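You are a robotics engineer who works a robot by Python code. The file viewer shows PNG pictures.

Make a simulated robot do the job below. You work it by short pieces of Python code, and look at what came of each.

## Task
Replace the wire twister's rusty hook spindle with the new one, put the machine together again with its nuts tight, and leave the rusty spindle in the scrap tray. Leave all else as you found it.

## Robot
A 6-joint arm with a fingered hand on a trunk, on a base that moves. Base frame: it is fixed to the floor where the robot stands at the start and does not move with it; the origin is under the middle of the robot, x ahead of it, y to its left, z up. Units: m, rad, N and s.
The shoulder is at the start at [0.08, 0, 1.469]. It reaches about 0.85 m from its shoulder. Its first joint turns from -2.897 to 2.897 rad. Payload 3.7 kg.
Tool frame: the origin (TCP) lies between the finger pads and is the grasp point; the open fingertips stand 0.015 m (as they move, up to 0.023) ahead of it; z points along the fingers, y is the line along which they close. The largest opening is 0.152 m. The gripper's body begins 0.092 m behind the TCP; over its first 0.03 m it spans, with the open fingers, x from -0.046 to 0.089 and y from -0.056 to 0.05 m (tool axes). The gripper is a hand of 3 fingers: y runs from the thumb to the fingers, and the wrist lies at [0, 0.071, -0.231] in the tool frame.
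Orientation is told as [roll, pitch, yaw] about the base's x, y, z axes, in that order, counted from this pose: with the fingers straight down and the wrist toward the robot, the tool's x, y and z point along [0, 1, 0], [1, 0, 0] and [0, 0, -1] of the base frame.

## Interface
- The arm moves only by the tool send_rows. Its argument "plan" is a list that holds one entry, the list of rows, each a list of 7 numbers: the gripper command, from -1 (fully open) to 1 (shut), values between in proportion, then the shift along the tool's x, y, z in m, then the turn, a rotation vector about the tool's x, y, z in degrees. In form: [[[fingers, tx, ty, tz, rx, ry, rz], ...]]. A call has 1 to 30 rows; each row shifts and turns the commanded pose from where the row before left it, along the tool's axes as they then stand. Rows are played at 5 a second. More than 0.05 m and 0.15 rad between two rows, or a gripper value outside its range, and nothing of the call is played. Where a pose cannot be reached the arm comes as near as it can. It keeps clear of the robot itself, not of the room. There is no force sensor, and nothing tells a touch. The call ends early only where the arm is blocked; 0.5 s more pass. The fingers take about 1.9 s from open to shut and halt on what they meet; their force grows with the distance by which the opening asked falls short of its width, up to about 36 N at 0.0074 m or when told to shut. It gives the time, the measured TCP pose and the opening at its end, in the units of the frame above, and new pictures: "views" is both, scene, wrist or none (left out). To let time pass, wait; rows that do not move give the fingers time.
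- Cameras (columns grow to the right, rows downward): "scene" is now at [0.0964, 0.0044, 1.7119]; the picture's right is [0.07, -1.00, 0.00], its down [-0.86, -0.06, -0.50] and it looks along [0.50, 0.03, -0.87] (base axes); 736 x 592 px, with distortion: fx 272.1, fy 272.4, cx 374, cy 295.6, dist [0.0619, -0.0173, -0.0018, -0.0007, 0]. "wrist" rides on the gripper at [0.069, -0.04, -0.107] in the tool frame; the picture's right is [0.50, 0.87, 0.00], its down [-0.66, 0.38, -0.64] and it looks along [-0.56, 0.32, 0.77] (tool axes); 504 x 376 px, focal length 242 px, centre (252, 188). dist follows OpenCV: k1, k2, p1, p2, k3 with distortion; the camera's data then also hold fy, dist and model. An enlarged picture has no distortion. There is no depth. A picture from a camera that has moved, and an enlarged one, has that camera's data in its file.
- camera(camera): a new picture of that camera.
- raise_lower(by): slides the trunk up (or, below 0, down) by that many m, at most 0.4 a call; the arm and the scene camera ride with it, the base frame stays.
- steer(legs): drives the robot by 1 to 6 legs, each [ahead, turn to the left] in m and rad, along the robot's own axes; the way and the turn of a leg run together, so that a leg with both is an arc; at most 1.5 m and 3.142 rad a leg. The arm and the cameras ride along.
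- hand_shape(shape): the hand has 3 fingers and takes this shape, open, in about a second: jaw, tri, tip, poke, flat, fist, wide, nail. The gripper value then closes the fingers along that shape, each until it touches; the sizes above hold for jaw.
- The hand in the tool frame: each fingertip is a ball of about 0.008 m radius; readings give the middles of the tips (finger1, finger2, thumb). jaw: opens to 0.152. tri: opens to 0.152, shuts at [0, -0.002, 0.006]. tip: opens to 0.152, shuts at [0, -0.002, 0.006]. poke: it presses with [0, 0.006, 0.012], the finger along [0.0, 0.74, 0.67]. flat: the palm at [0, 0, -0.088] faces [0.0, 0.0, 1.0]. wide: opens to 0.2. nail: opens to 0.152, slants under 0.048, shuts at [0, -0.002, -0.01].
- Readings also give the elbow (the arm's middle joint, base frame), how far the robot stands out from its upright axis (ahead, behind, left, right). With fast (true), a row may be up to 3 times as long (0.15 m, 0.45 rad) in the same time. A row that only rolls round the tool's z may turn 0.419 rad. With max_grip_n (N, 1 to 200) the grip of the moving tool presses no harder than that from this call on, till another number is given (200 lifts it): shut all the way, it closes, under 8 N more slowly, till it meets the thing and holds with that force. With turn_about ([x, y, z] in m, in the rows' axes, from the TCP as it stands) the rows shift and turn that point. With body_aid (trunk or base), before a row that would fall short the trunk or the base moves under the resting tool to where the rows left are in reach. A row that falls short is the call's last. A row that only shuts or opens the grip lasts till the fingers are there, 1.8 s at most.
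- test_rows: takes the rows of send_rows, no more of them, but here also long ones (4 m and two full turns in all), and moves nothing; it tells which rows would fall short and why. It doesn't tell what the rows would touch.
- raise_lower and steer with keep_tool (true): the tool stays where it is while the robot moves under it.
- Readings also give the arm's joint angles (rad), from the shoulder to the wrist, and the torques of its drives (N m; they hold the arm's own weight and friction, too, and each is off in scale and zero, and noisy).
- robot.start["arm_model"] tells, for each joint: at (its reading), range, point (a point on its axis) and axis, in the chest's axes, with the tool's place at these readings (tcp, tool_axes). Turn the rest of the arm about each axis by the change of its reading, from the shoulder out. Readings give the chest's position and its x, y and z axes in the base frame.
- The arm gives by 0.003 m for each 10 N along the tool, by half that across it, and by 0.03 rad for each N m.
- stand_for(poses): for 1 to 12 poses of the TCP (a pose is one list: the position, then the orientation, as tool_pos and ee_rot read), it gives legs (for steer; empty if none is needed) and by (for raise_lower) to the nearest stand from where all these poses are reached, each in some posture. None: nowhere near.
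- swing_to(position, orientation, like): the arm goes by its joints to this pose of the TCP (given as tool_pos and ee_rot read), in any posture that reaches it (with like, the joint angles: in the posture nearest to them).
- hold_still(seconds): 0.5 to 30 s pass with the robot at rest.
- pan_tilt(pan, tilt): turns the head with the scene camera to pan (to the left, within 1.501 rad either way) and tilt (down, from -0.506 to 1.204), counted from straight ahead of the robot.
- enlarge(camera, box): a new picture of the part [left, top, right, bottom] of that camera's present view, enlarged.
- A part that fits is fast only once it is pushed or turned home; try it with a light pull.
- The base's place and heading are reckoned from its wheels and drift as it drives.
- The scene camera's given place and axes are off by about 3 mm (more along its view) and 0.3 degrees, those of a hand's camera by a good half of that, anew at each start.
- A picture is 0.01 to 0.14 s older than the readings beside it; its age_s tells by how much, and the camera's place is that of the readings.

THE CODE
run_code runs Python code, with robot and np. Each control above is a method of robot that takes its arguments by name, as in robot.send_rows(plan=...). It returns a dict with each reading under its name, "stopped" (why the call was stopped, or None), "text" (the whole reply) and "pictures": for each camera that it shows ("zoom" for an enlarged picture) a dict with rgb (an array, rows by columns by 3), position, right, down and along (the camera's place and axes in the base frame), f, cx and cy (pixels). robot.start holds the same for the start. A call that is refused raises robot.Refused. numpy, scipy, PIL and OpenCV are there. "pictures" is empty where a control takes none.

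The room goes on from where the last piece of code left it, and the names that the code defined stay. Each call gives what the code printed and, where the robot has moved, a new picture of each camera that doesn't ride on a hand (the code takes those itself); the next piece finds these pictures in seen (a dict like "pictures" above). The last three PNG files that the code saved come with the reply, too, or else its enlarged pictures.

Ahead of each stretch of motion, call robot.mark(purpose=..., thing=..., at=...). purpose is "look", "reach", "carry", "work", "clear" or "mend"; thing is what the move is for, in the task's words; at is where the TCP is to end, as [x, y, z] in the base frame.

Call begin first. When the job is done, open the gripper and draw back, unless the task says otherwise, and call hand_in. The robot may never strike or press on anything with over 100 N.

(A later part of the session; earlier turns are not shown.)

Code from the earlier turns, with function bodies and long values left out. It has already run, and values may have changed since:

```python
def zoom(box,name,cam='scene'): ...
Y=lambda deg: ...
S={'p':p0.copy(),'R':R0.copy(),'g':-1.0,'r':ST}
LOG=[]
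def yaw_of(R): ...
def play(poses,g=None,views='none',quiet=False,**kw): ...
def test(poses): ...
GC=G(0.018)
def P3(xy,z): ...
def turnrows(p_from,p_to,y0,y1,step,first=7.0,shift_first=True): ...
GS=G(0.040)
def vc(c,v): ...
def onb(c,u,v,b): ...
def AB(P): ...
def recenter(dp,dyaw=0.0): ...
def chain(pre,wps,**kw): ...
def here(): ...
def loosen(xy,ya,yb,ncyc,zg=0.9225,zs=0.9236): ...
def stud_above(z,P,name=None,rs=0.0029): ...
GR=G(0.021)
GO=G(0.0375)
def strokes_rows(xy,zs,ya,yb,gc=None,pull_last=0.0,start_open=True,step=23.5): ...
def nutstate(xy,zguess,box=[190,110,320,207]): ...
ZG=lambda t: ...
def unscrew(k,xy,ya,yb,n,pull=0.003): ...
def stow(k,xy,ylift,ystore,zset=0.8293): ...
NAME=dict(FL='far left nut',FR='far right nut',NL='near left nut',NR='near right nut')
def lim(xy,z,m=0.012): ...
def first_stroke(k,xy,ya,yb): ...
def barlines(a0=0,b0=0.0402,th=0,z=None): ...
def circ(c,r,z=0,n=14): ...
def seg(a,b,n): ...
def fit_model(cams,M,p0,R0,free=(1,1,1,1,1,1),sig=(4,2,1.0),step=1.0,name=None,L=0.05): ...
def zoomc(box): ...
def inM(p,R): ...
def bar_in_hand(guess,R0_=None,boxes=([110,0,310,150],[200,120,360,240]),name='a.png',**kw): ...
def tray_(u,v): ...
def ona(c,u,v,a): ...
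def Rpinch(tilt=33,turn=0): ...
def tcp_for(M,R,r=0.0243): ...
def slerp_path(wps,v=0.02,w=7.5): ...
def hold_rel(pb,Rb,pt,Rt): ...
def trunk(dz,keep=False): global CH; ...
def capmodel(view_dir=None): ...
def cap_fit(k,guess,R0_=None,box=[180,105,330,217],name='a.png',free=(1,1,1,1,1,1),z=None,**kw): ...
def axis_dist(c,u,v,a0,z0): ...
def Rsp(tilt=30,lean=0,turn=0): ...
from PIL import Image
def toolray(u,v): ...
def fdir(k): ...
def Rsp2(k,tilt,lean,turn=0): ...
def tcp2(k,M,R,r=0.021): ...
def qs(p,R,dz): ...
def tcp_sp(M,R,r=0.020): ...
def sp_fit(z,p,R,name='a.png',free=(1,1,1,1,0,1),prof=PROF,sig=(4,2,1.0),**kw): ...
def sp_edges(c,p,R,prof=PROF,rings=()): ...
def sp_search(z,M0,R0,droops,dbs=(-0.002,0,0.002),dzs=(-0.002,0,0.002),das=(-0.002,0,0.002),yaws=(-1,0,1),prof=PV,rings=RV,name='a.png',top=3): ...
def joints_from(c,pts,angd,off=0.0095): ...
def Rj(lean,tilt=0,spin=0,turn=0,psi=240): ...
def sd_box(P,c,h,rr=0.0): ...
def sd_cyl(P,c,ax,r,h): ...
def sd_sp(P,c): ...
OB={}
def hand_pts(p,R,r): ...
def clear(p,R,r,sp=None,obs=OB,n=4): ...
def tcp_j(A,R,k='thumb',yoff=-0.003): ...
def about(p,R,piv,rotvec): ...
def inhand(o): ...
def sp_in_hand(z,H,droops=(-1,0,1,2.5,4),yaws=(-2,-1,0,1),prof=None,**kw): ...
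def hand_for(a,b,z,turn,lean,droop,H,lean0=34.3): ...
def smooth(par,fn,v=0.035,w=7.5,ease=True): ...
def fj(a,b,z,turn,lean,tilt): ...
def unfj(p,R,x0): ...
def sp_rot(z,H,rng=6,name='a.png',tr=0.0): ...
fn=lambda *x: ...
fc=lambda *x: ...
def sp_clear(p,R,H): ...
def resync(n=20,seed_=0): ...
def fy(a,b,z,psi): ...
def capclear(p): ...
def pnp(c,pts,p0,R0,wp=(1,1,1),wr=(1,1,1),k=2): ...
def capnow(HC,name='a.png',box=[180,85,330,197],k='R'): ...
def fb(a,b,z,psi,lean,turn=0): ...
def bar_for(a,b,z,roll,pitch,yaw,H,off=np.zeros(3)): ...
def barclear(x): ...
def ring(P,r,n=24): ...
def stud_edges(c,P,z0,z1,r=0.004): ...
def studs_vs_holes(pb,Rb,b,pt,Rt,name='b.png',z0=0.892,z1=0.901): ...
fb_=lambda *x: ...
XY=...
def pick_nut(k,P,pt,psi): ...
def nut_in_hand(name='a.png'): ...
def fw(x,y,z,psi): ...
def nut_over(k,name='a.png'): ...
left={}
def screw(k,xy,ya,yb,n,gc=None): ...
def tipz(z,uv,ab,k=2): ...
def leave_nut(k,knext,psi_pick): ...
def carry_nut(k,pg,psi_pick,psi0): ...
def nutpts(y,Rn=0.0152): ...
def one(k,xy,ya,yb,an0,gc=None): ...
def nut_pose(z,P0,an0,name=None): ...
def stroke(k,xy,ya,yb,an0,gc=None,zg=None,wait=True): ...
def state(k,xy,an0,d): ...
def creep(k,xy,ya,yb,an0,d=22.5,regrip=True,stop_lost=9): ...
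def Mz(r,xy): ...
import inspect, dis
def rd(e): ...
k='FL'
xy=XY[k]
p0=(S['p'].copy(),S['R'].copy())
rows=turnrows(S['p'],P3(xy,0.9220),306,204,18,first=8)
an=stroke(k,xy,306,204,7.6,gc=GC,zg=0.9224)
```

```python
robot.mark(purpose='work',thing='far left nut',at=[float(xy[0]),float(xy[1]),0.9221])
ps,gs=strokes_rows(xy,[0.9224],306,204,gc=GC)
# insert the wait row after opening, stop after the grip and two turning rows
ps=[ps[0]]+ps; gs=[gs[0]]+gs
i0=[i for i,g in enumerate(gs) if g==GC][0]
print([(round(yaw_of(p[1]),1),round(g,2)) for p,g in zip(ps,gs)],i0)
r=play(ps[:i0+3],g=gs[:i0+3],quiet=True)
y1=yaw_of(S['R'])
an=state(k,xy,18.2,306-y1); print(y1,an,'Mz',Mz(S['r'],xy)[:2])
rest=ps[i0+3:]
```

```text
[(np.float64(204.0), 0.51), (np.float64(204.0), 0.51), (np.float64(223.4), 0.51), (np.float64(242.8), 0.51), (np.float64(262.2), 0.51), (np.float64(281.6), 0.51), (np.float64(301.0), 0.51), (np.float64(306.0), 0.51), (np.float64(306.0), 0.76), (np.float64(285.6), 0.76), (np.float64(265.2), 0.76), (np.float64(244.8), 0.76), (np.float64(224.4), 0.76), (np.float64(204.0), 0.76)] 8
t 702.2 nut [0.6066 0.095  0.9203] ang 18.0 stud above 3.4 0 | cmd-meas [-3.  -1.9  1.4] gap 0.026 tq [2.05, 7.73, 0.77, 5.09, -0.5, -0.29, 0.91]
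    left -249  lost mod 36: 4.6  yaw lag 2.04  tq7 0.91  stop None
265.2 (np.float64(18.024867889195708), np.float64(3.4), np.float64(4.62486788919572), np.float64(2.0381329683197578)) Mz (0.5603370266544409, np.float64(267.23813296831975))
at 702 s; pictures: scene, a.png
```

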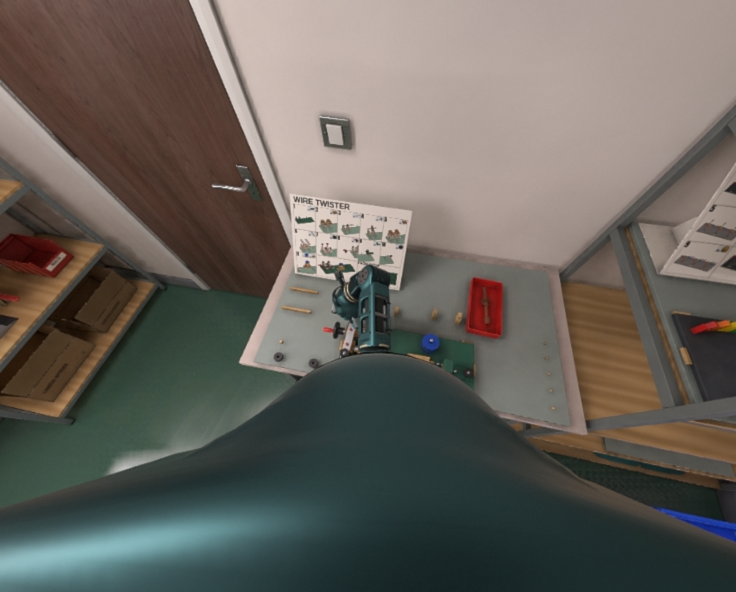

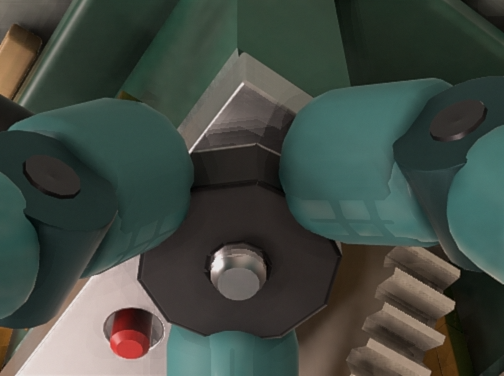

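```python
r=play([(P3(xy,0.9224),Y(265.2-18))],g=GC,quiet=True)
an=state(k,xy,18.0,18); print(an,'Mz',Mz(S['r'],xy)[:2])
```

```text
t 702.9 nut [0.606  0.0956 0.9201] ang 11.2 stud above 3.6 0 | cmd-meas [-3.3 -6.   1.4] gap 0.0244 tq [3.39, 5.74, 0.78, 5.25, -1.21, -1.24, 0.77]
    left -255  lost mod 36: 11.2  yaw lag 1.93  tq7 0.77  stop None
(np.float64(11.232459528338017), np.float64(3.6), np.float64(11.232459528338019), np.float64(1.9326666421857226)) Mz (0.39622156350897764, np.float64(249.1326666421857))
at 703 s; pictures: scene, a.png
```

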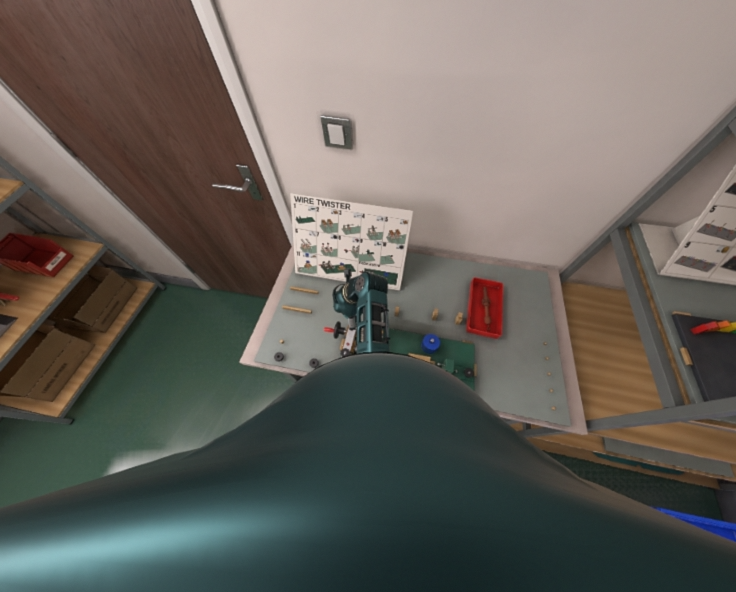

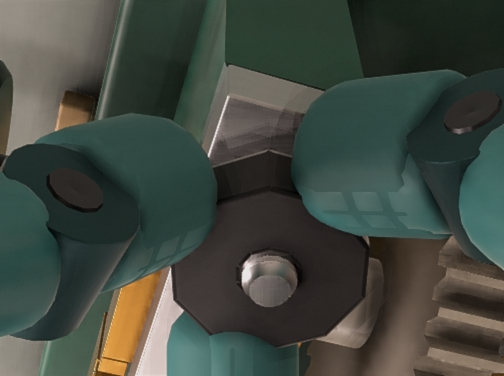

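```python
a=XY['FL']; b=XY['NL']; y0=yaw_of(S['R'])
par=[(a[0],a[1],0.9224,y0),(a[0],a[1],0.930,y0),(a[0],a[1],0.941,y0+2),(a[0]-0.02,a[1]+0.0026,0.950,y0+11),(0.55,0.1037,0.952,273),(b[0]+0.02,b[1]-0.0026,0.950,287),(b[0],b[1],0.941,296),(b[0],b[1],0.930,298),(b[0],b[1],0.9224,299)]
Pp,pt=smooth(par,fw,v=0.03,w=8.2)
print(len(Pp),min(clear(p,R,0.027)[0] for p,R in Pp))
t=test(Pp); print(t[:60]); assert t.startswith('every')
robot.mark(purpose='clear',thing='far left nut',at=[float(a[0]),float(a[1]),0.941])
p0=(S['p'].copy(),S['R'].copy())
r=play([p0,p0]+Pp[:3],g=GO,quiet=True)
print(r['stopped'],r['finger_gap'],r['tool_pos'])
robot.mark(purpose='reach',thing='near left nut',at=[float(b[0]),float(b[1]),0.9224])
r=play(Pp[3:],g=GO,quiet=True)
print(r['stopped'],r['finger_gap'],r['tool_pos'],S['p'],yaw_of(S['R']))
k='NL'; xy=XY[k]
an=state(k,xy,32.5,0); print(an)
```

```text
9 (3.7, 'f2', 0, 'nutNL')
every row is in reach
fingertips at the last pose, as now be
None 0.0388 [0.5777, 0.0999, 0.9521]
None 0.0393 [0.4904, 0.1107, 0.9199] [0.4914 0.1114 0.9224] 299.0
t 706.9 nut [0.4915 0.1115 0.9196] ang 32.9 stud above 3.7 0 | cmd-meas [1.  0.7 2.5] gap 0.0393 tq [-0.39, 5.76, 0.82, 4.77, 0.45, -0.12, -0.06]
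    left -166  lost mod 36: 0.4  yaw lag 0.09  tq7 -0.06  stop None
(np.float64(32.86078738989518), np.float64(3.7), np.float64(0.36078738989517944), np.float64(0.09458637759348676))
at 707 s; pictures: scene, a.png
```

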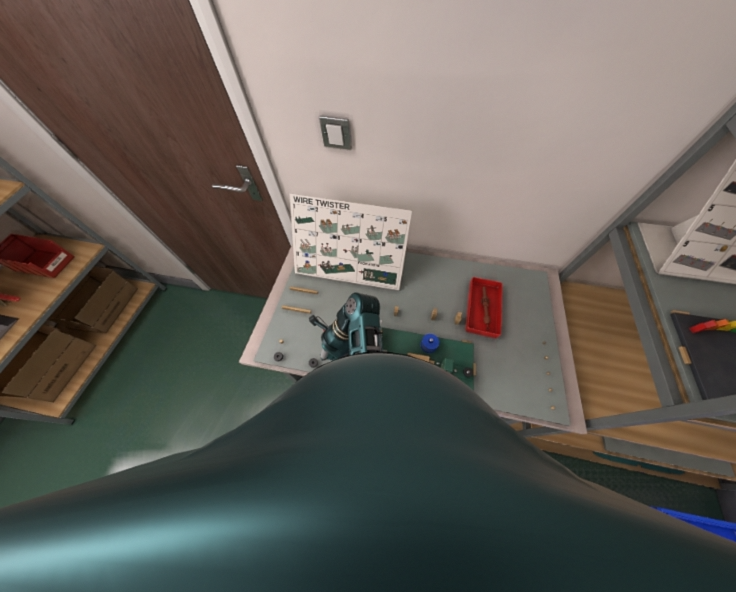

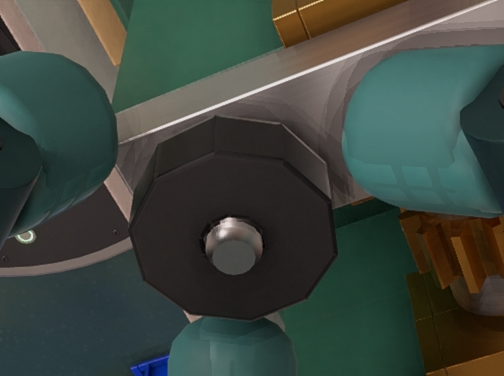

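```python
robot.mark(purpose='work',thing='near left nut',at=[float(xy[0]),float(xy[1]),0.9224])
def firm(k,xy,an0,ya,yb,n=2,grip=True):
    "firm grip, turn from ya to yb in n parts, stop where the nut no longer follows"
    ys=np.linspace(ya,yb,n+1); out=None
    for i in range(n):
        m=int(np.ceil(abs(ys[i+1]-ys[i])/22.6))
        rows=[(S['p'].copy(),Y(y)) for y in np.linspace(ys[i],ys[i+1],m+1)[1:]]
        if i==0 and grip: rows=[(S['p'].copy(),S['R'].copy())]+rows
        r=play(rows,g=GC,quiet=True)
        out=state(k,xy,an0,ys[i]-ys[i+1]); an0=out[0]
        off=np.linalg.norm((S['p']-np.array(r['tool_pos']))[:2])*1000
        print('   psi',round(ys[i+1],1),'Mz %.2f'%Mz(S['r'],xy)[0],'side off %.1f'%off)
        if out[3]>1.35 or off>4 or r['stopped']: print('   resists: stop'); break
    return out
an=firm(k,xy,32.9,299,211,n=2)
```

```text
t 708.6 nut [0.4921 0.1105 0.92  ] ang 24.1 stud above 3.1 0 | cmd-meas [ 2.4 -1.5  2.6] gap 0.0296 tq [1.18, 6.11, 0.76, 6.83, -0.12, 1.18, 0.14]
    left -211  lost mod 36: -0.8  yaw lag 1.35  tq7 0.14  stop None
   psi 255.0 Mz 0.92 side off 2.8
   resists: stop
at 709 s; pictures: scene, a.png
```

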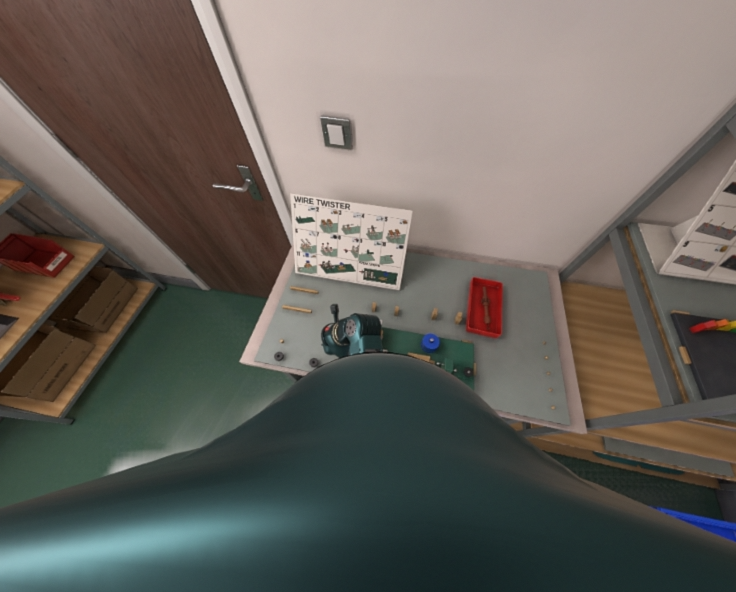

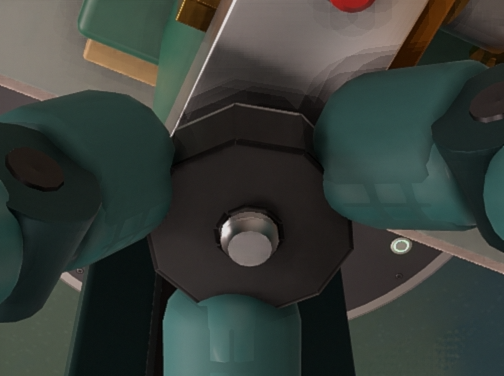

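```python
robot.mark(purpose='clear',thing='near left nut',at=[float(xy[0]),float(xy[1]),0.946])
p0=(S['p'].copy(),S['R'].copy())
r=play([p0],g=GS,quiet=True); print(r['finger_gap'])
P,pt=leave_nut('NL','FR',285)
print(P,pt)
```

```text
0.0394
clear (12.5, 'f1', 0, 'nutNL')
t 713.2 pos [0.4943 0.3412 0.8547] rpy [  0.23  -0.06 -74.6 ] yaw 285.4 gap 0.0392 stop None
   cmd-meas mm [ 1.2 -0.1 -1.7] deg [-0.    0.24 -0.4 ] tips [[0.0241, 0.014, 0.0063], [-0.024, 0.0132, 0.0053], [0.0002, -0.0275, 0.0059]] chest [0.1354, -0.0001, 1.4759]
   q [-0.744, 0.356, 0.0, 1.026, 0.684, -1.121, 1.82] tq [-0.07, 10.49, 0.86, 4.76, 0.58, 0.13, -0.12]
nut [0.4964 0.3417 0.8296] rise mm -90.5 ang 6.1 score 0.242
nut-tool mm [  1.   0. -26.]
[0.4958 0.341  0.828 ] [0.4948 0.3409 0.854 ]
at 713 s; pictures: scene, a.png
```

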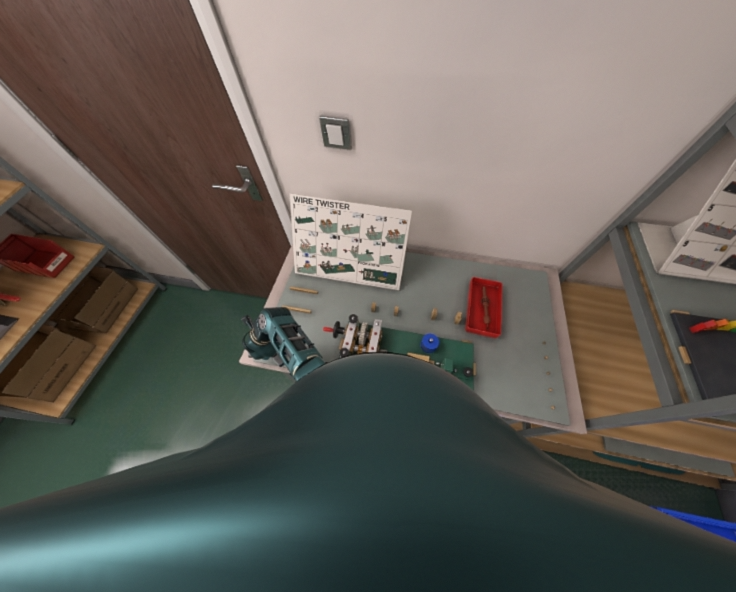

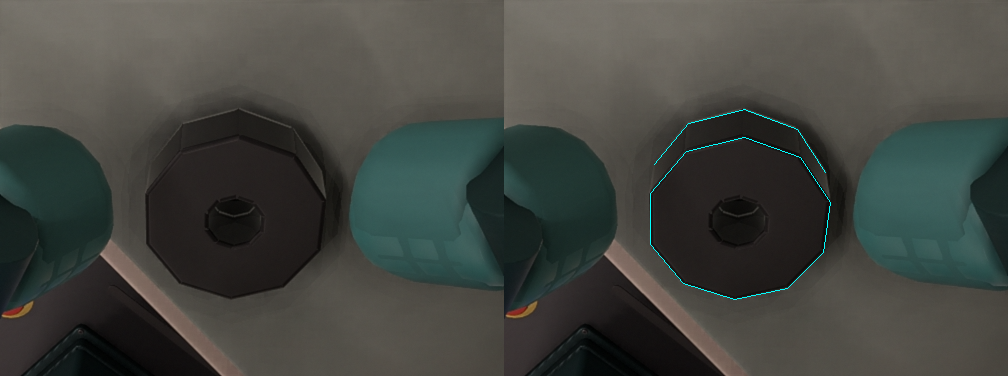

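```python
z=zoom([310,300,410,380],'b.png')
pg=pick_nut('FR',P,pt,285)
print(pg)
z=zoomc([160,70,350,212]); Image.fromarray(z['rgb']).save('a.png')
```

```text
gap 0.0266 tips [[0.016, 0.0089, 0.0054], [-0.0155, 0.0086, 0.005], [0.0, -0.0198, 0.0055]]
[0.4965 0.3411 0.8297]
at 715 s; pictures: scene, b.png, a.png
```

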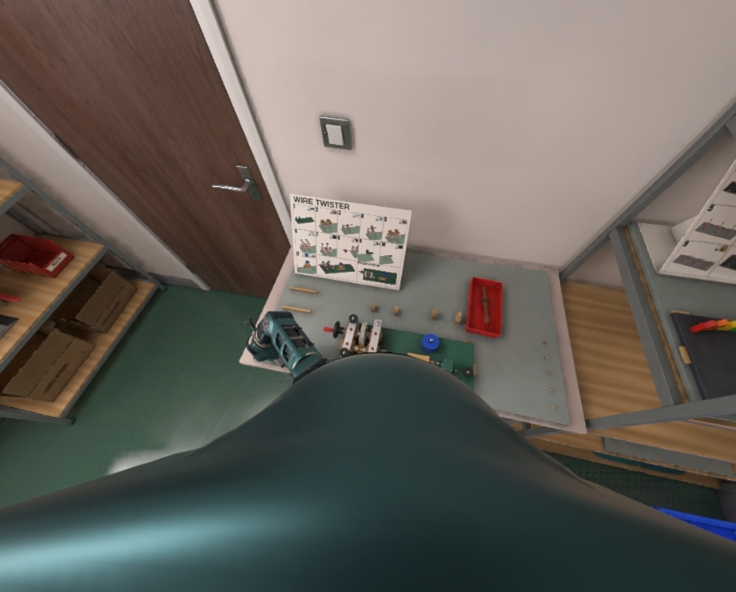

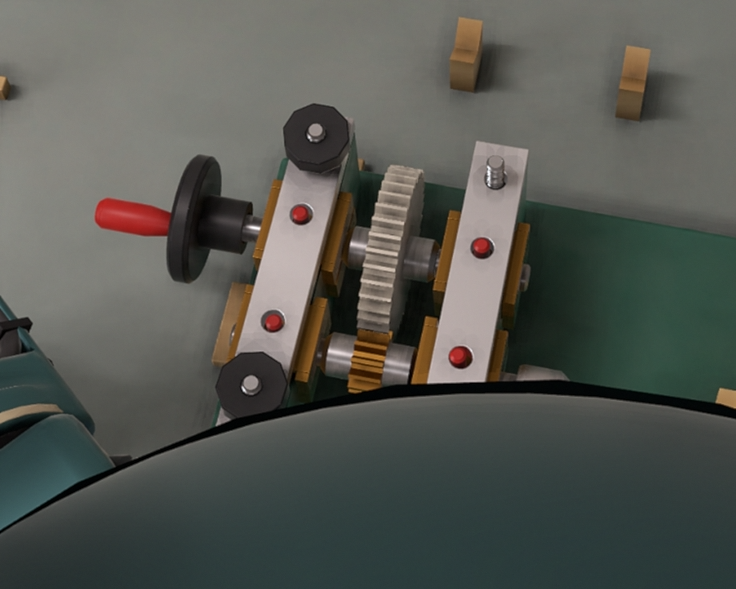

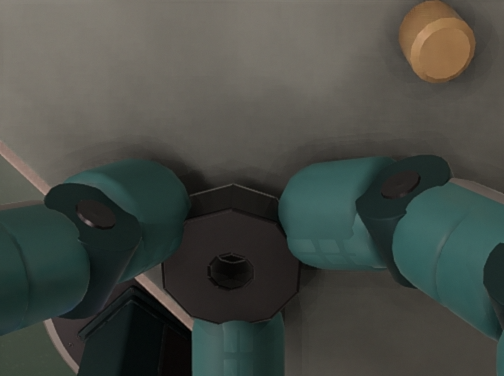

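```python
class _Stop(Exception): pass
def dry(fn,*a,**kw):
    global play
    real=play; got=[]
    def fake(poses,*aa,**kk):
        got.append(poses); raise _Stop()
    play=fake
    try: fn(*a,**kw)
    except _Stop: pass
    finally: play=real
    return got
g_=dry(carry_nut,'FR',pg,285,286)
for p,R in g_[0]: print(p.round(4),round(yaw_of(R),1),clear(p,R,0.02)[0])
```

```text
nut clear (15.6, 'studFR') hand (14.9, 'f1', 0, 'studFR') q6 -1.98
[0.4965 0.3411 0.8347] 285.0 (8.7, 'f1', 0, 'mat')
[0.4967 0.3405 0.8509] 285.0 (24.9, 'f1', 0, 'mat')
[0.4979 0.3366 0.8793] 285.1 (53.3, 'f1', 0, 'mat')
[0.5024 0.3219 0.9114] 285.2 (85.4, 'f1', 0, 'mat')
[0.5102 0.2968 0.9357] 285.4 (92.5, 'f1', 5, 'wheel')
[0.5201 0.2644 0.9457] 285.5 (67.3, 'f1', 0, 'wheel')
[0.5307 0.2301 0.9478] 285.6 (42.9, 'f1', 0, 'wheel')
[0.5413 0.1957 0.9493] 285.6 (33.7, 'f1', 0, 'wheel')
[0.5519 0.1614 0.9503] 285.6 (30.1, 'f1', 0, 'wheel')
[0.5624 0.127  0.9511] 285.7 (24.7, 'f1', 0, 'nutFL')
[0.573  0.0927 0.9516] 285.7 (17.7, 'f1', 0, 'nutFL')
[0.5836 0.0583 0.9519] 285.8 (24.3, 'thumb', 0, 'nutFL')
[0.5921 0.0308 0.952 ] 285.9 (18.8, 'f1', 0, 'studFR')
[0.5964 0.0168 0.9455] 286.0 (14.9, 'f1', 0, 'studFR')
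at 715 s; pictures: scene
```

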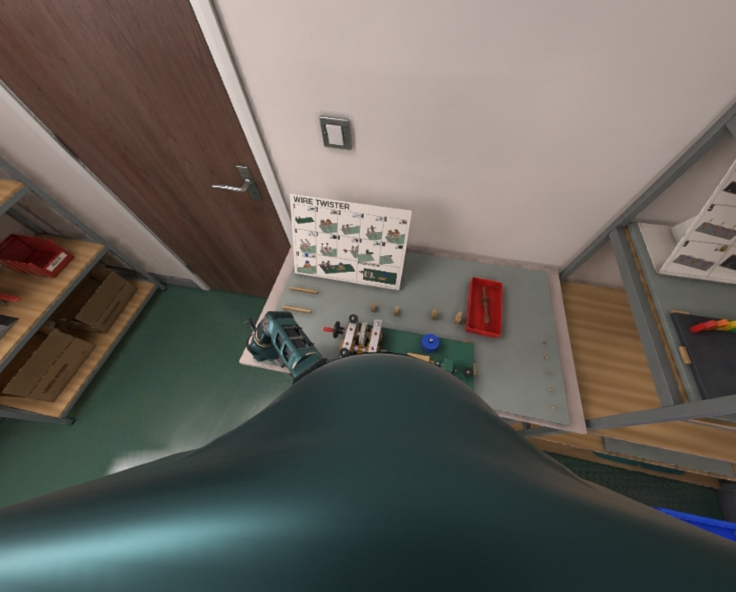

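```python
P,Ps,pt=carry_nut('FR',pg,285,286)
print(P,Ps,pt)
```

```text
nut clear (15.6, 'studFR') hand (14.9, 'f1', 0, 'studFR') q6 -1.98
t 718.8 pos [0.5957 0.0176 0.9436] rpy [  0.    -0.11 -73.68] yaw 286.32 gap 0.0266 stop None
   cmd-meas mm [ 0.7 -0.8  1.9] deg [ 0.11  0.03 -0.32] tips [[0.016, 0.0089, 0.0054], [-0.0155, 0.0086, 0.005], [0.0, -0.0198, 0.0055]] chest [0.1357, 0.0002, 1.4759]
   q [0.124, 0.312, 0.0, 1.442, 0.695, -1.972, 1.37] tq [-0.72, 9.4, 0.77, 5.26, 0.45, -0.18, -0.03]
nut-tool [-1.2  0.3 -1.8] ang 9.2 | stud sideways from model 1.0 score 0.16 | stud-nut: sideways 2.4 along 0.6 xy [ 2.2 -1.3]
[0.595  0.0174 0.9425] [0.5971 0.0161 0.9037] [0.5962 0.0171 0.9443]
at 719 s; pictures: scene, a.png
```

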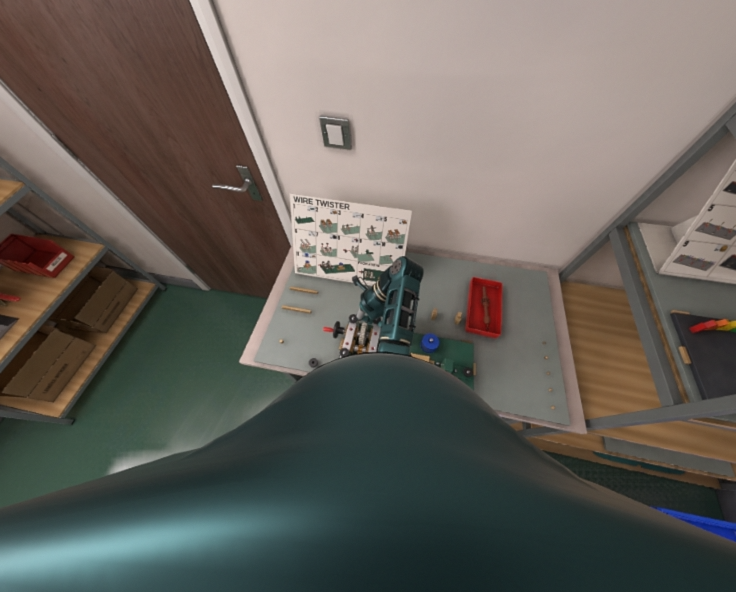

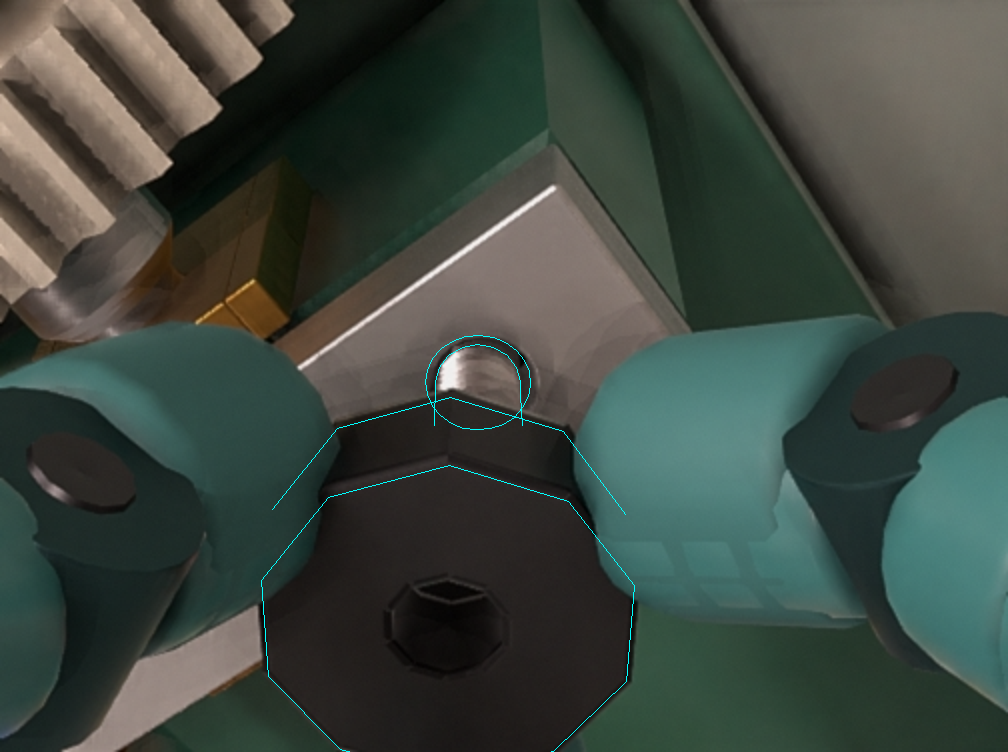

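```python
k='FR'; xy=XY[k]
c=xy+np.array([0.0018,-0.0011])
robot.mark(purpose='carry',thing=NAME[k],at=[float(c[0]),float(c[1]),0.927])
rows=[(P3(c,0.9440),Y(286.3)),(P3(c,0.9415),Y(286.6)),(P3(c,0.937),Y(287.5)),(P3(c,0.9315),Y(289)),(P3(c,0.9272),Y(290))]
t=test(rows); print(t[:50]); assert t.startswith('every')
r=play(rows,g=GR)
o=nutstate(xy,0.925)
Image.fromarray(o[-1]['rgb'] if isinstance(o[-1],dict) else [x for x in o if isinstance(x,dict)][0]['rgb']).save('a.png')
```

```text
every row is in reach
fingertips at the last pose,
t 720.3 pos [0.5975 0.0148 0.9274] rpy [ -0.11   0.06 -70.07] yaw 289.93 gap 0.0266 stop None
   cmd-meas mm [ 0.7  0.9 -0.2] deg [-0.01 -0.13  0.07] tips [[0.016, 0.0089, 0.0054], [-0.0155, 0.0086, 0.005], [0.0, -0.0198, 0.0055]] chest [0.1347, 0.0008, 1.4761]
   q [0.124, 0.337, 0.0, 1.337, 0.663, -1.951, 1.264] tq [-0.54, 11.15, 0.84, 5.16, 0.74, 0.3, -0.31]
t 720.3 nut [0.5971 0.0166 0.9273] ang 12.6 stud above -2.9 0 | cmd-meas [ 0.7  0.9 -0.2] gap 0.0266 tq [-0.54, 11.15, 0.84, 5.16, 0.74, 0.3, -0.31]
at 720 s; pictures: scene, a.png
```

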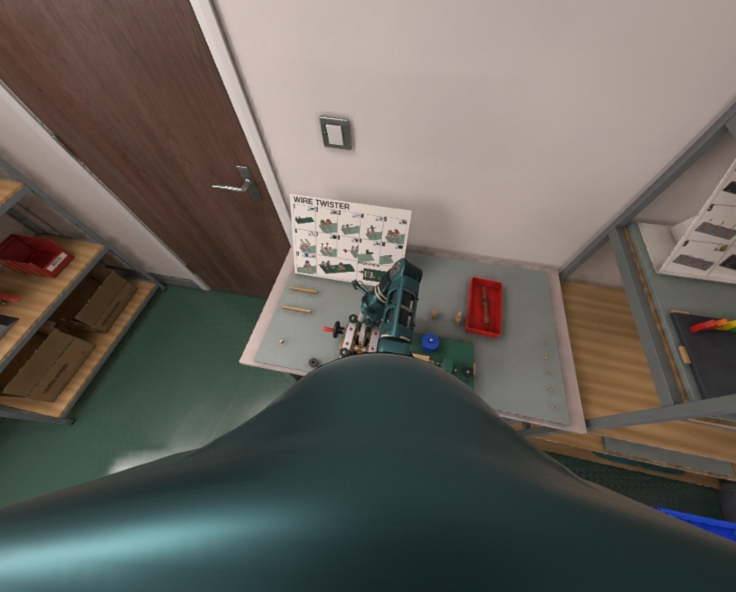

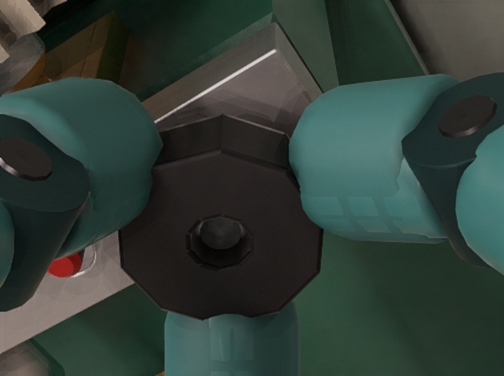

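```python
XY['FR']=np.array([0.5968,0.0166]); xy=XY['FR']
print(lim(xy,0.9255),lim(xy,0.9225))
robot.mark(purpose='work',thing=NAME[k],at=[float(xy[0]),float(xy[1]),0.9225])
rows=turnrows(S['p'],P3(xy,0.9255),290,192.5,21,first=8)
t=test(rows); print(t[:50]); assert t.startswith('every')
r=play(rows,g=GR,quiet=True)
left[k]=1436
an=state(k,xy,12.6,97.5); print(an)
```

```text
(np.float64(189.0), np.float64(295.5)) (np.float64(189.0), np.float64(296.5))
every row is in reach
fingertips at the last pose,
t 722.2 nut [0.5958 0.0167 0.9238] ang 24.5 stud above -1.7 0 | cmd-meas [1.5 0.2 1.5] gap 0.0272 tq [0.02, 10.1, 0.79, 8.02, 0.25, 2.03, -0.07]
    left 1340  lost mod 36: 1.4  yaw lag 0.02  tq7 -0.07  stop None
(np.float64(24.489034102623982), np.float64(-1.7), np.float64(1.389034102623981), np.float64(0.02443648326035941))
at 722 s; pictures: scene, a.png
```

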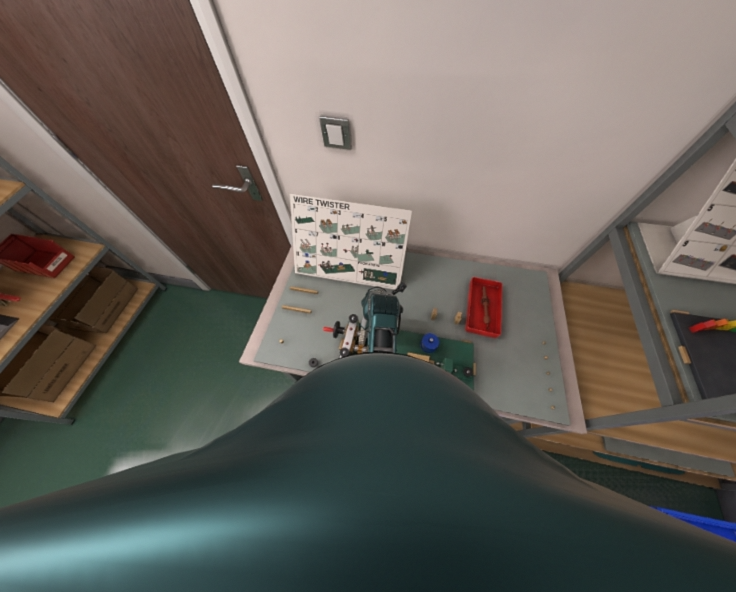

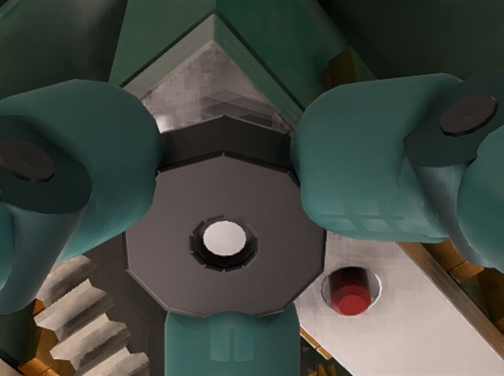

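```python
w=min((clear(P3(xy,0.9221),Y(y),0.027,obs={o:f for o,f in OB.items() if o not in('barR','studFR')})[0],y) for y in range(190,296,4)); print(w)
assert w[0][0]>2
robot.mark(purpose='work',thing=NAME[k],at=[float(xy[0]),float(xy[1]),0.9225])
print(screw(k,xy,293.5,191,6))
```

```text
((1.0, 'f2', 0, 'farcapR'), 230)
Traceback (most recent call last):
  File "code211", line 2, in <module>
    assert w[0][0]>2
           ^^^^^^^^^
AssertionError
at 722 s; pictures: none, as the robot has not moved
```

```python
for kk,rng in (('FL',range(203,310,4)),('FR',range(190,296,4)),('NR',range(194,284,4))):
    for z_ in (0.9221,0.924):
        L=sorted((c_,y) for y in rng for c_ in clear(P3(XY[kk],z_),Y(y),0.027,obs={o:f for o,f in OB.items() if o not in('barR','barL','stud'+kk,'nut'+kk)}))
        seen_={}
        for c_,y in L: seen_.setdefault(c_[3],(c_[0],y))
        print(kk,z_,list(seen_.items())[:4])
dis.dis(OB['farcapR'])
```

```text
FL 0.9221 [('farcapL', (0.9, 231)), ('gear', (3.1, 299)), ('wheel', (17.0, 287)), ('farpostL', (17.4, 259))]
FL 0.924 [('farcapL', (2.7, 231)), ('gear', (4.3, 295)), ('wheel', (18.2, 283)), ('farpostL', (19.2, 259))]
FR 0.9221 [('farcapR', (1.0, 230)), ('gear', (3.2, 286)), ('farpostR', (17.3, 266))]
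FR 0.924 [('farcapR', (2.8, 230)), ('gear', (4.3, 286)), ('farpostR', (19.2, 198))]
NR 0.9221 [('nearpostR', (17.2, 198)), ('nutNL', (20.5, 262)), ('midpostR', (26.3, 194)), ('bearingR', (30.4, 214))]
NR 0.924 [('nearpostR', (19.1, 194)), ('nutNL', (21.5, 262)), ('midpostR', (27.7, 194)), ('bearingR', (32.3, 218))]
 18           RESUME                   0
              LOAD_GLOBAL              0 (np)
              LOAD_ATTR                3 (minimum + NULL|self)
              LOAD_GLOBAL              5 (sd_box + NULL)
              LOAD_FAST                0 (P)
              LOAD_CONST               1 (0.025)
              LOAD_FAST                1 (b)
              LOAD_CONST               2 (0.878)
              BUILD_LIST               3
              BUILD_LIST               0
              LOAD_CONST               3 ((0.019, 0.0182, 0.016))
              LIST_EXTEND              1
              CALL                     3
              LOAD_GLOBAL              7 (sd_cyl + NULL)
              LOAD_FAST                0 (P)
              LOAD_CONST               1 (0.025)
              LOAD_FAST                1 (b)
              LOAD_CONST               4 (0.9)
              BUILD_LIST               3
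              LOAD_CONST               5 (2)
              LOAD_CONST               6 (0.0035)
              LOAD_CONST               7 (0.0077)
              CALL                     5
              CALL                     2
              RETURN_VALUE
at 722 s; pictures: none, as the robot has not moved
```

```python
robot.mark(purpose='work',thing=NAME[k],at=[float(xy[0]),float(xy[1]),0.9225])
print(screw(k,xy,293.5,191,6))
```

```text
FR left 1135 t 731.3 nut [0.5956 0.0166 0.9231] ang 34.9 stud above -0.9 -0.3 | cmd-meas [ 0.7 -1.1  2.8] gap 0.0279 tq [0.55, 9.72, 0.86, 7.63, -0.71, 1.56, -0.35]
FR left 930 t 740.0 nut [0.5957 0.0166 0.923 ] ang 12.1 stud above -0.2 -0.3 | cmd-meas [0.9 0.6 1.7] gap 0.0265 tq [-1.41, 9.54, 0.79, 7.8, 0.63, 1.55, 0.11]
FR left 725 t 749.1 nut [0.5954 0.0172 0.922 ] ang 22.9 stud above 0.5 -0.3 | cmd-meas [ 0.  -1.4  2. ] gap 0.0266 tq [0.14, 7.08, 0.84, 6.58, -0.43, 0.58, -0.23]
(array([0.5954, 0.0172, 0.922 ]), np.float64(22.923696173887045), np.float64(0.5))
at 749 s; pictures: scene, a.png
```

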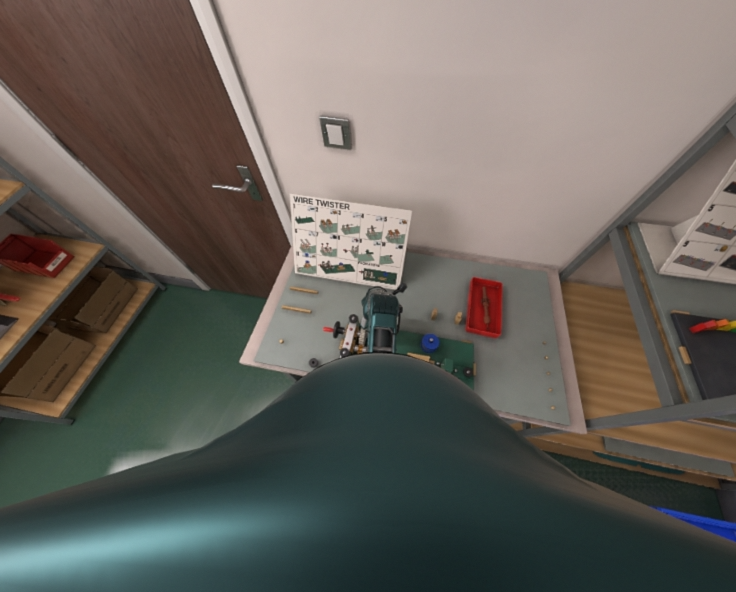

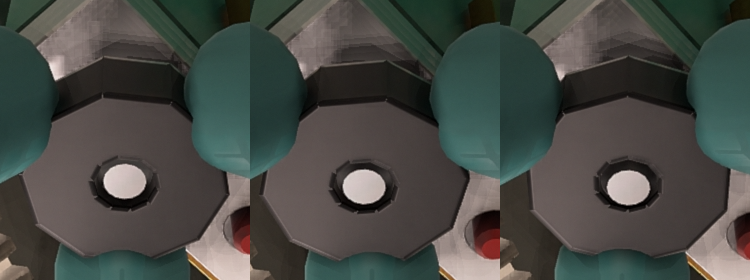

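```python
print(screw(k,xy,293.5,191,6))
```

```text
FR left 520 t 758.6 nut [0.595  0.0167 0.9208] ang 32.5 stud above 1.2 -0.3 | cmd-meas [1.  0.7 2.1] gap 0.0265 tq [-0.35, 8.98, 0.85, 7.73, 0.15, 0.72, -0.06]
FR left 315 t 767.5 nut [0.5956 0.0157 0.9211] ang 12.7 stud above 1.9 0 | cmd-meas [0.8 0.6 0.9] gap 0.0275 tq [1.11, 9.23, 0.79, 7.52, -0.35, 0.91, -0.22]
FR left 110 t 776.6 nut [0.5957 0.0162 0.9199] ang 22.0 stud above 2.6 -0.3 | cmd-meas [-0.1  1.2  0.3] gap 0.0256 tq [-0.83, 7.86, 0.82, 6.87, 0.09, 0.85, -0.08]
(array([0.5957, 0.0162, 0.9199]), np.float64(22.04781454938131), np.float64(2.6))
at 777 s; pictures: scene, a.png
```

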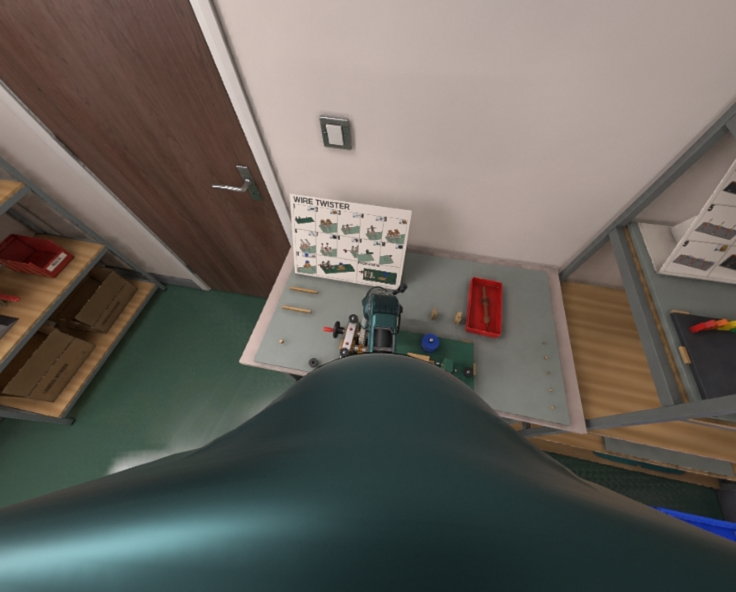

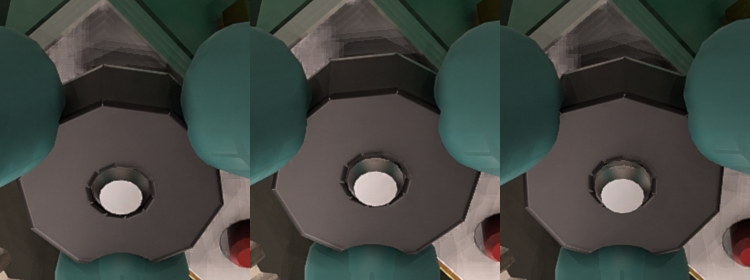

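```python
an=stroke(k,xy,293.5,205,22.0,wait=False); print(an)
z=zoom([330,300,410,364],'b.png')
```

```text
t 781.5 nut [0.5956 0.0162 0.9211] ang 8.7 stud above 2.8 0 | cmd-meas [ 0.2  1.5 -0.2] gap 0.0289 tq [-1.62, 8.15, 0.77, 7.58, 0.88, 0.77, 0.1]
    left 25  lost mod 36: 3.2  yaw lag 0.01  tq7 0.10  stop None
(np.float64(8.720482222385298), np.float64(2.8), np.float64(3.2204822223853), np.float64(0.014916417112317504))
at 782 s; pictures: scene, a.png, b.png
```

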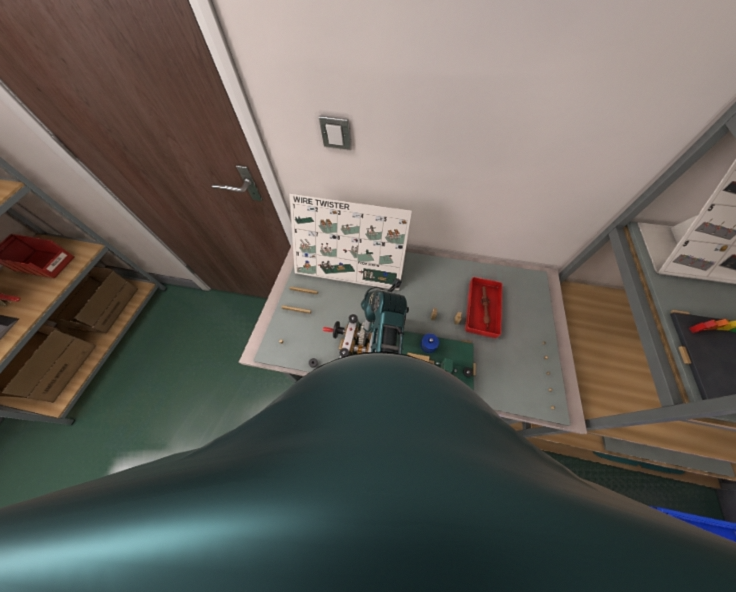

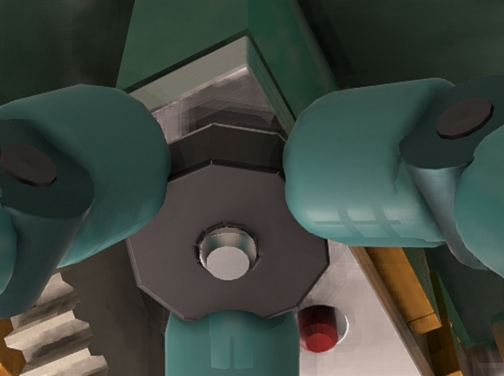

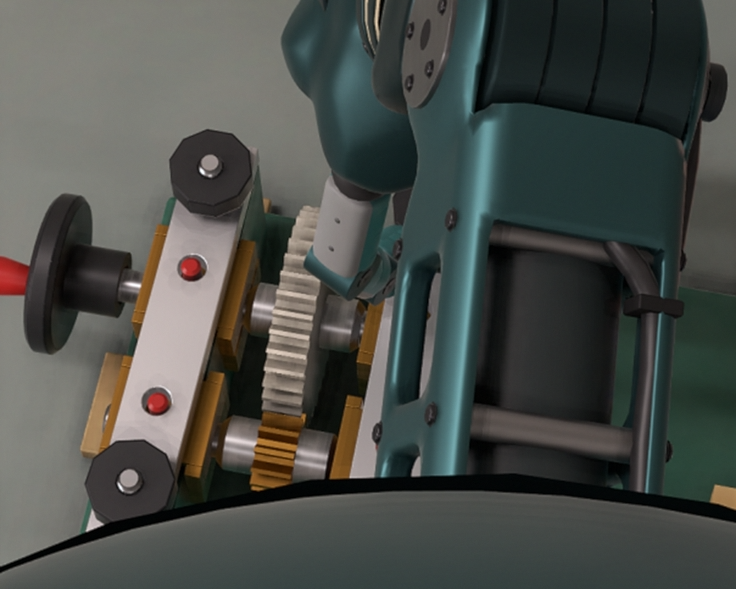

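```python
OB['nutFR']=lambda P: sd_cyl(P,[0.0583,-0.0402,0.912],2,0.015,0.008)
print(OB['nutFR'](np.array([[0.0583,-0.0402,0.93]])), AB(P3(XY['FR'],0.92)) if callable(AB) else AB)
import io,contextlib
buf=io.StringIO()
with contextlib.redirect_stdout(buf): g_=dry(leave_nut,'FR','NR',280)
print(buf.getvalue())
cl=float(buf.getvalue().split('(')[1].split(',')[0])
assert cl>6
P,pt=leave_nut('FR','NR',280)
print(P,pt)
```

```text
[0.01] [ 0.0586 -0.0401  0.92  ]
clear (7.7, 'f1', 0, 'nutFR')

clear (7.7, 'f1', 0, 'nutFR')
t 786.8 pos [0.4815 0.2208 0.8534] rpy [  0.29   0.11 -79.81] yaw 280.19 gap 0.0396 stop None
   cmd-meas mm [ 0.3  0.9 -0.4] deg [-0.16  0.26 -0.19] tips [[0.024, 0.014, 0.0055], [-0.0239, 0.0142, 0.0059], [-0.0001, -0.0285, 0.0058]] chest [0.1364, -0.0007, 1.4751]
   q [-0.497, 0.065, 0.0, 1.435, 0.684, -1.307, 1.77] tq [-0.28, 6.15, 0.8, 4.81, 0.64, 0.08, -0.12]
nut [0.4813 0.2212 0.8276] rise mm -92.5 ang 12.7 score 0.248
nut-tool mm [ -0.2   0.2 -25.2]
[0.4815 0.2213 0.828 ] [0.4817 0.2212 0.8532]
at 787 s; pictures: scene, a.png
```

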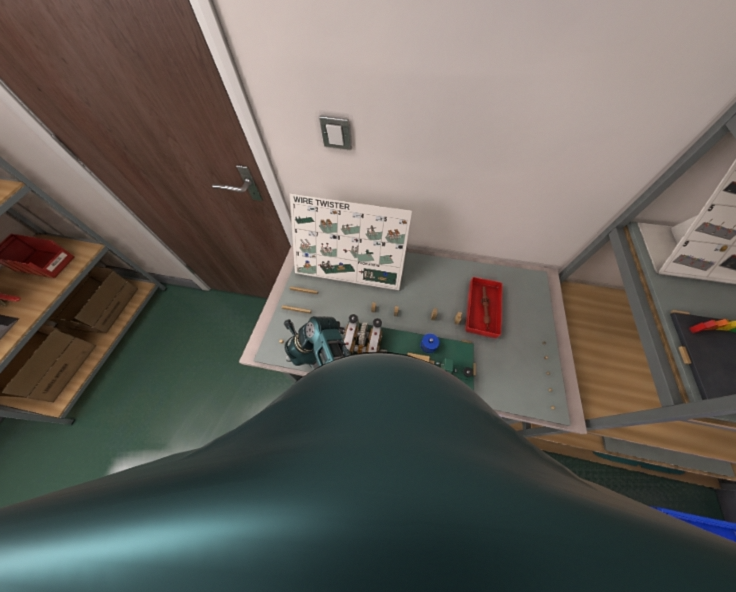

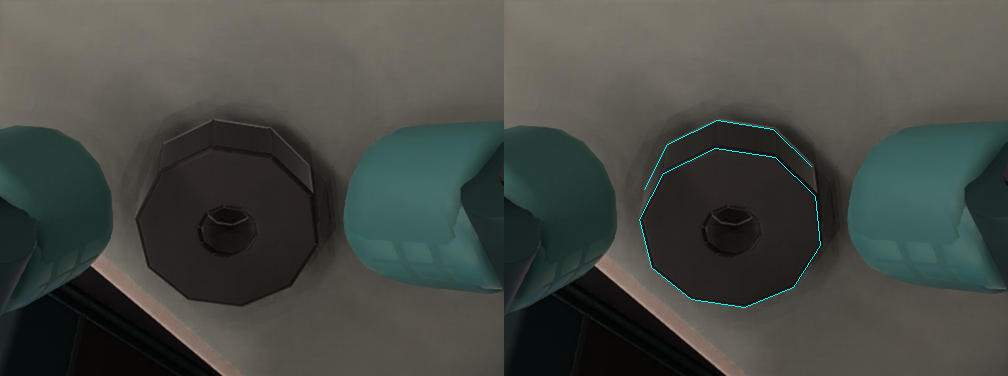

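```python
z=zoom([335,305,395,353],'b.png')
pg=pick_nut('NR',P,pt,280)
print(pg)
z=zoomc([160,70,350,212]); Image.fromarray(z['rgb']).save('a.png')
g_=dry(carry_nut,'NR',pg,280,277)
for p,R in g_[0]:
    q=AB(p); nb=np.array([[q[0],q[1],q[2]-0.018]])
    print(p.round(4),round(yaw_of(R),1),clear(p,R,0.02)[0], 'nut bottom over NL nut/stud: dz %.1f dxy %.1f'%((p[2]-0.018-0.9235)*1000,np.linalg.norm(p[:2]-XY['NL'])*1000))
```

```text
gap 0.0282 tips [[0.0168, 0.0087, 0.0052], [-0.0148, 0.0092, 0.0038], [-0.0003, -0.019, 0.0037]]
[0.4816 0.2219 0.8297]
nut clear (10.5, 'studNL') hand (14.6, 'f1', 0, 'studNL') q6 -1.97
[0.4816 0.2219 0.8347] 280.0 (8.7, 'f1', 0, 'mat') nut bottom over NL nut/stud: dz -106.8 dxy 110.9
[0.4816 0.2213 0.8506] 279.9 (19.2, 'f1', 19, 'wheel') nut bottom over NL nut/stud: dz -90.9 dxy 110.3
[0.4816 0.2173 0.8785] 279.8 (31.2, 'f1', 18, 'wheel') nut bottom over NL nut/stud: dz -63.0 dxy 106.4
[0.4816 0.2025 0.9101] 279.4 (47.7, 'f1', 11, 'wheel') nut bottom over NL nut/stud: dz -31.4 dxy 91.6
[0.4816 0.1768 0.9341] 279.0 (36.4, 'f2', 1, 'nutNL') nut bottom over NL nut/stud: dz -7.4 dxy 66.1
[0.4815 0.144  0.9461] 278.5 (15.4, 'f1', 0, 'nutNL') nut bottom over NL nut/stud: dz 4.6 dxy 34.1
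[0.4814 0.1089 0.9495] 278.1 (14.6, 'f1', 0, 'studNL') nut bottom over NL nut/stud: dz 8.0 dxy 10.3
[0.4814 0.0736 0.9515] 277.7 (18.4, 'thumb', 0, 'nutNL') nut bottom over NL nut/stud: dz 10.0 dxy 39.1
[0.4813 0.0454 0.952 ] 277.3 (17.8, 'f2', 0, 'studNR') nut bottom over NL nut/stud: dz 10.5 dxy 66.8
[0.4813 0.031  0.9455] 277.0 (14.7, 'thumb', 0, 'studNR') nut bottom over NL nut/stud: dz 4.0 dxy 81.0
at 789 s; pictures: scene, b.png, a.png
```

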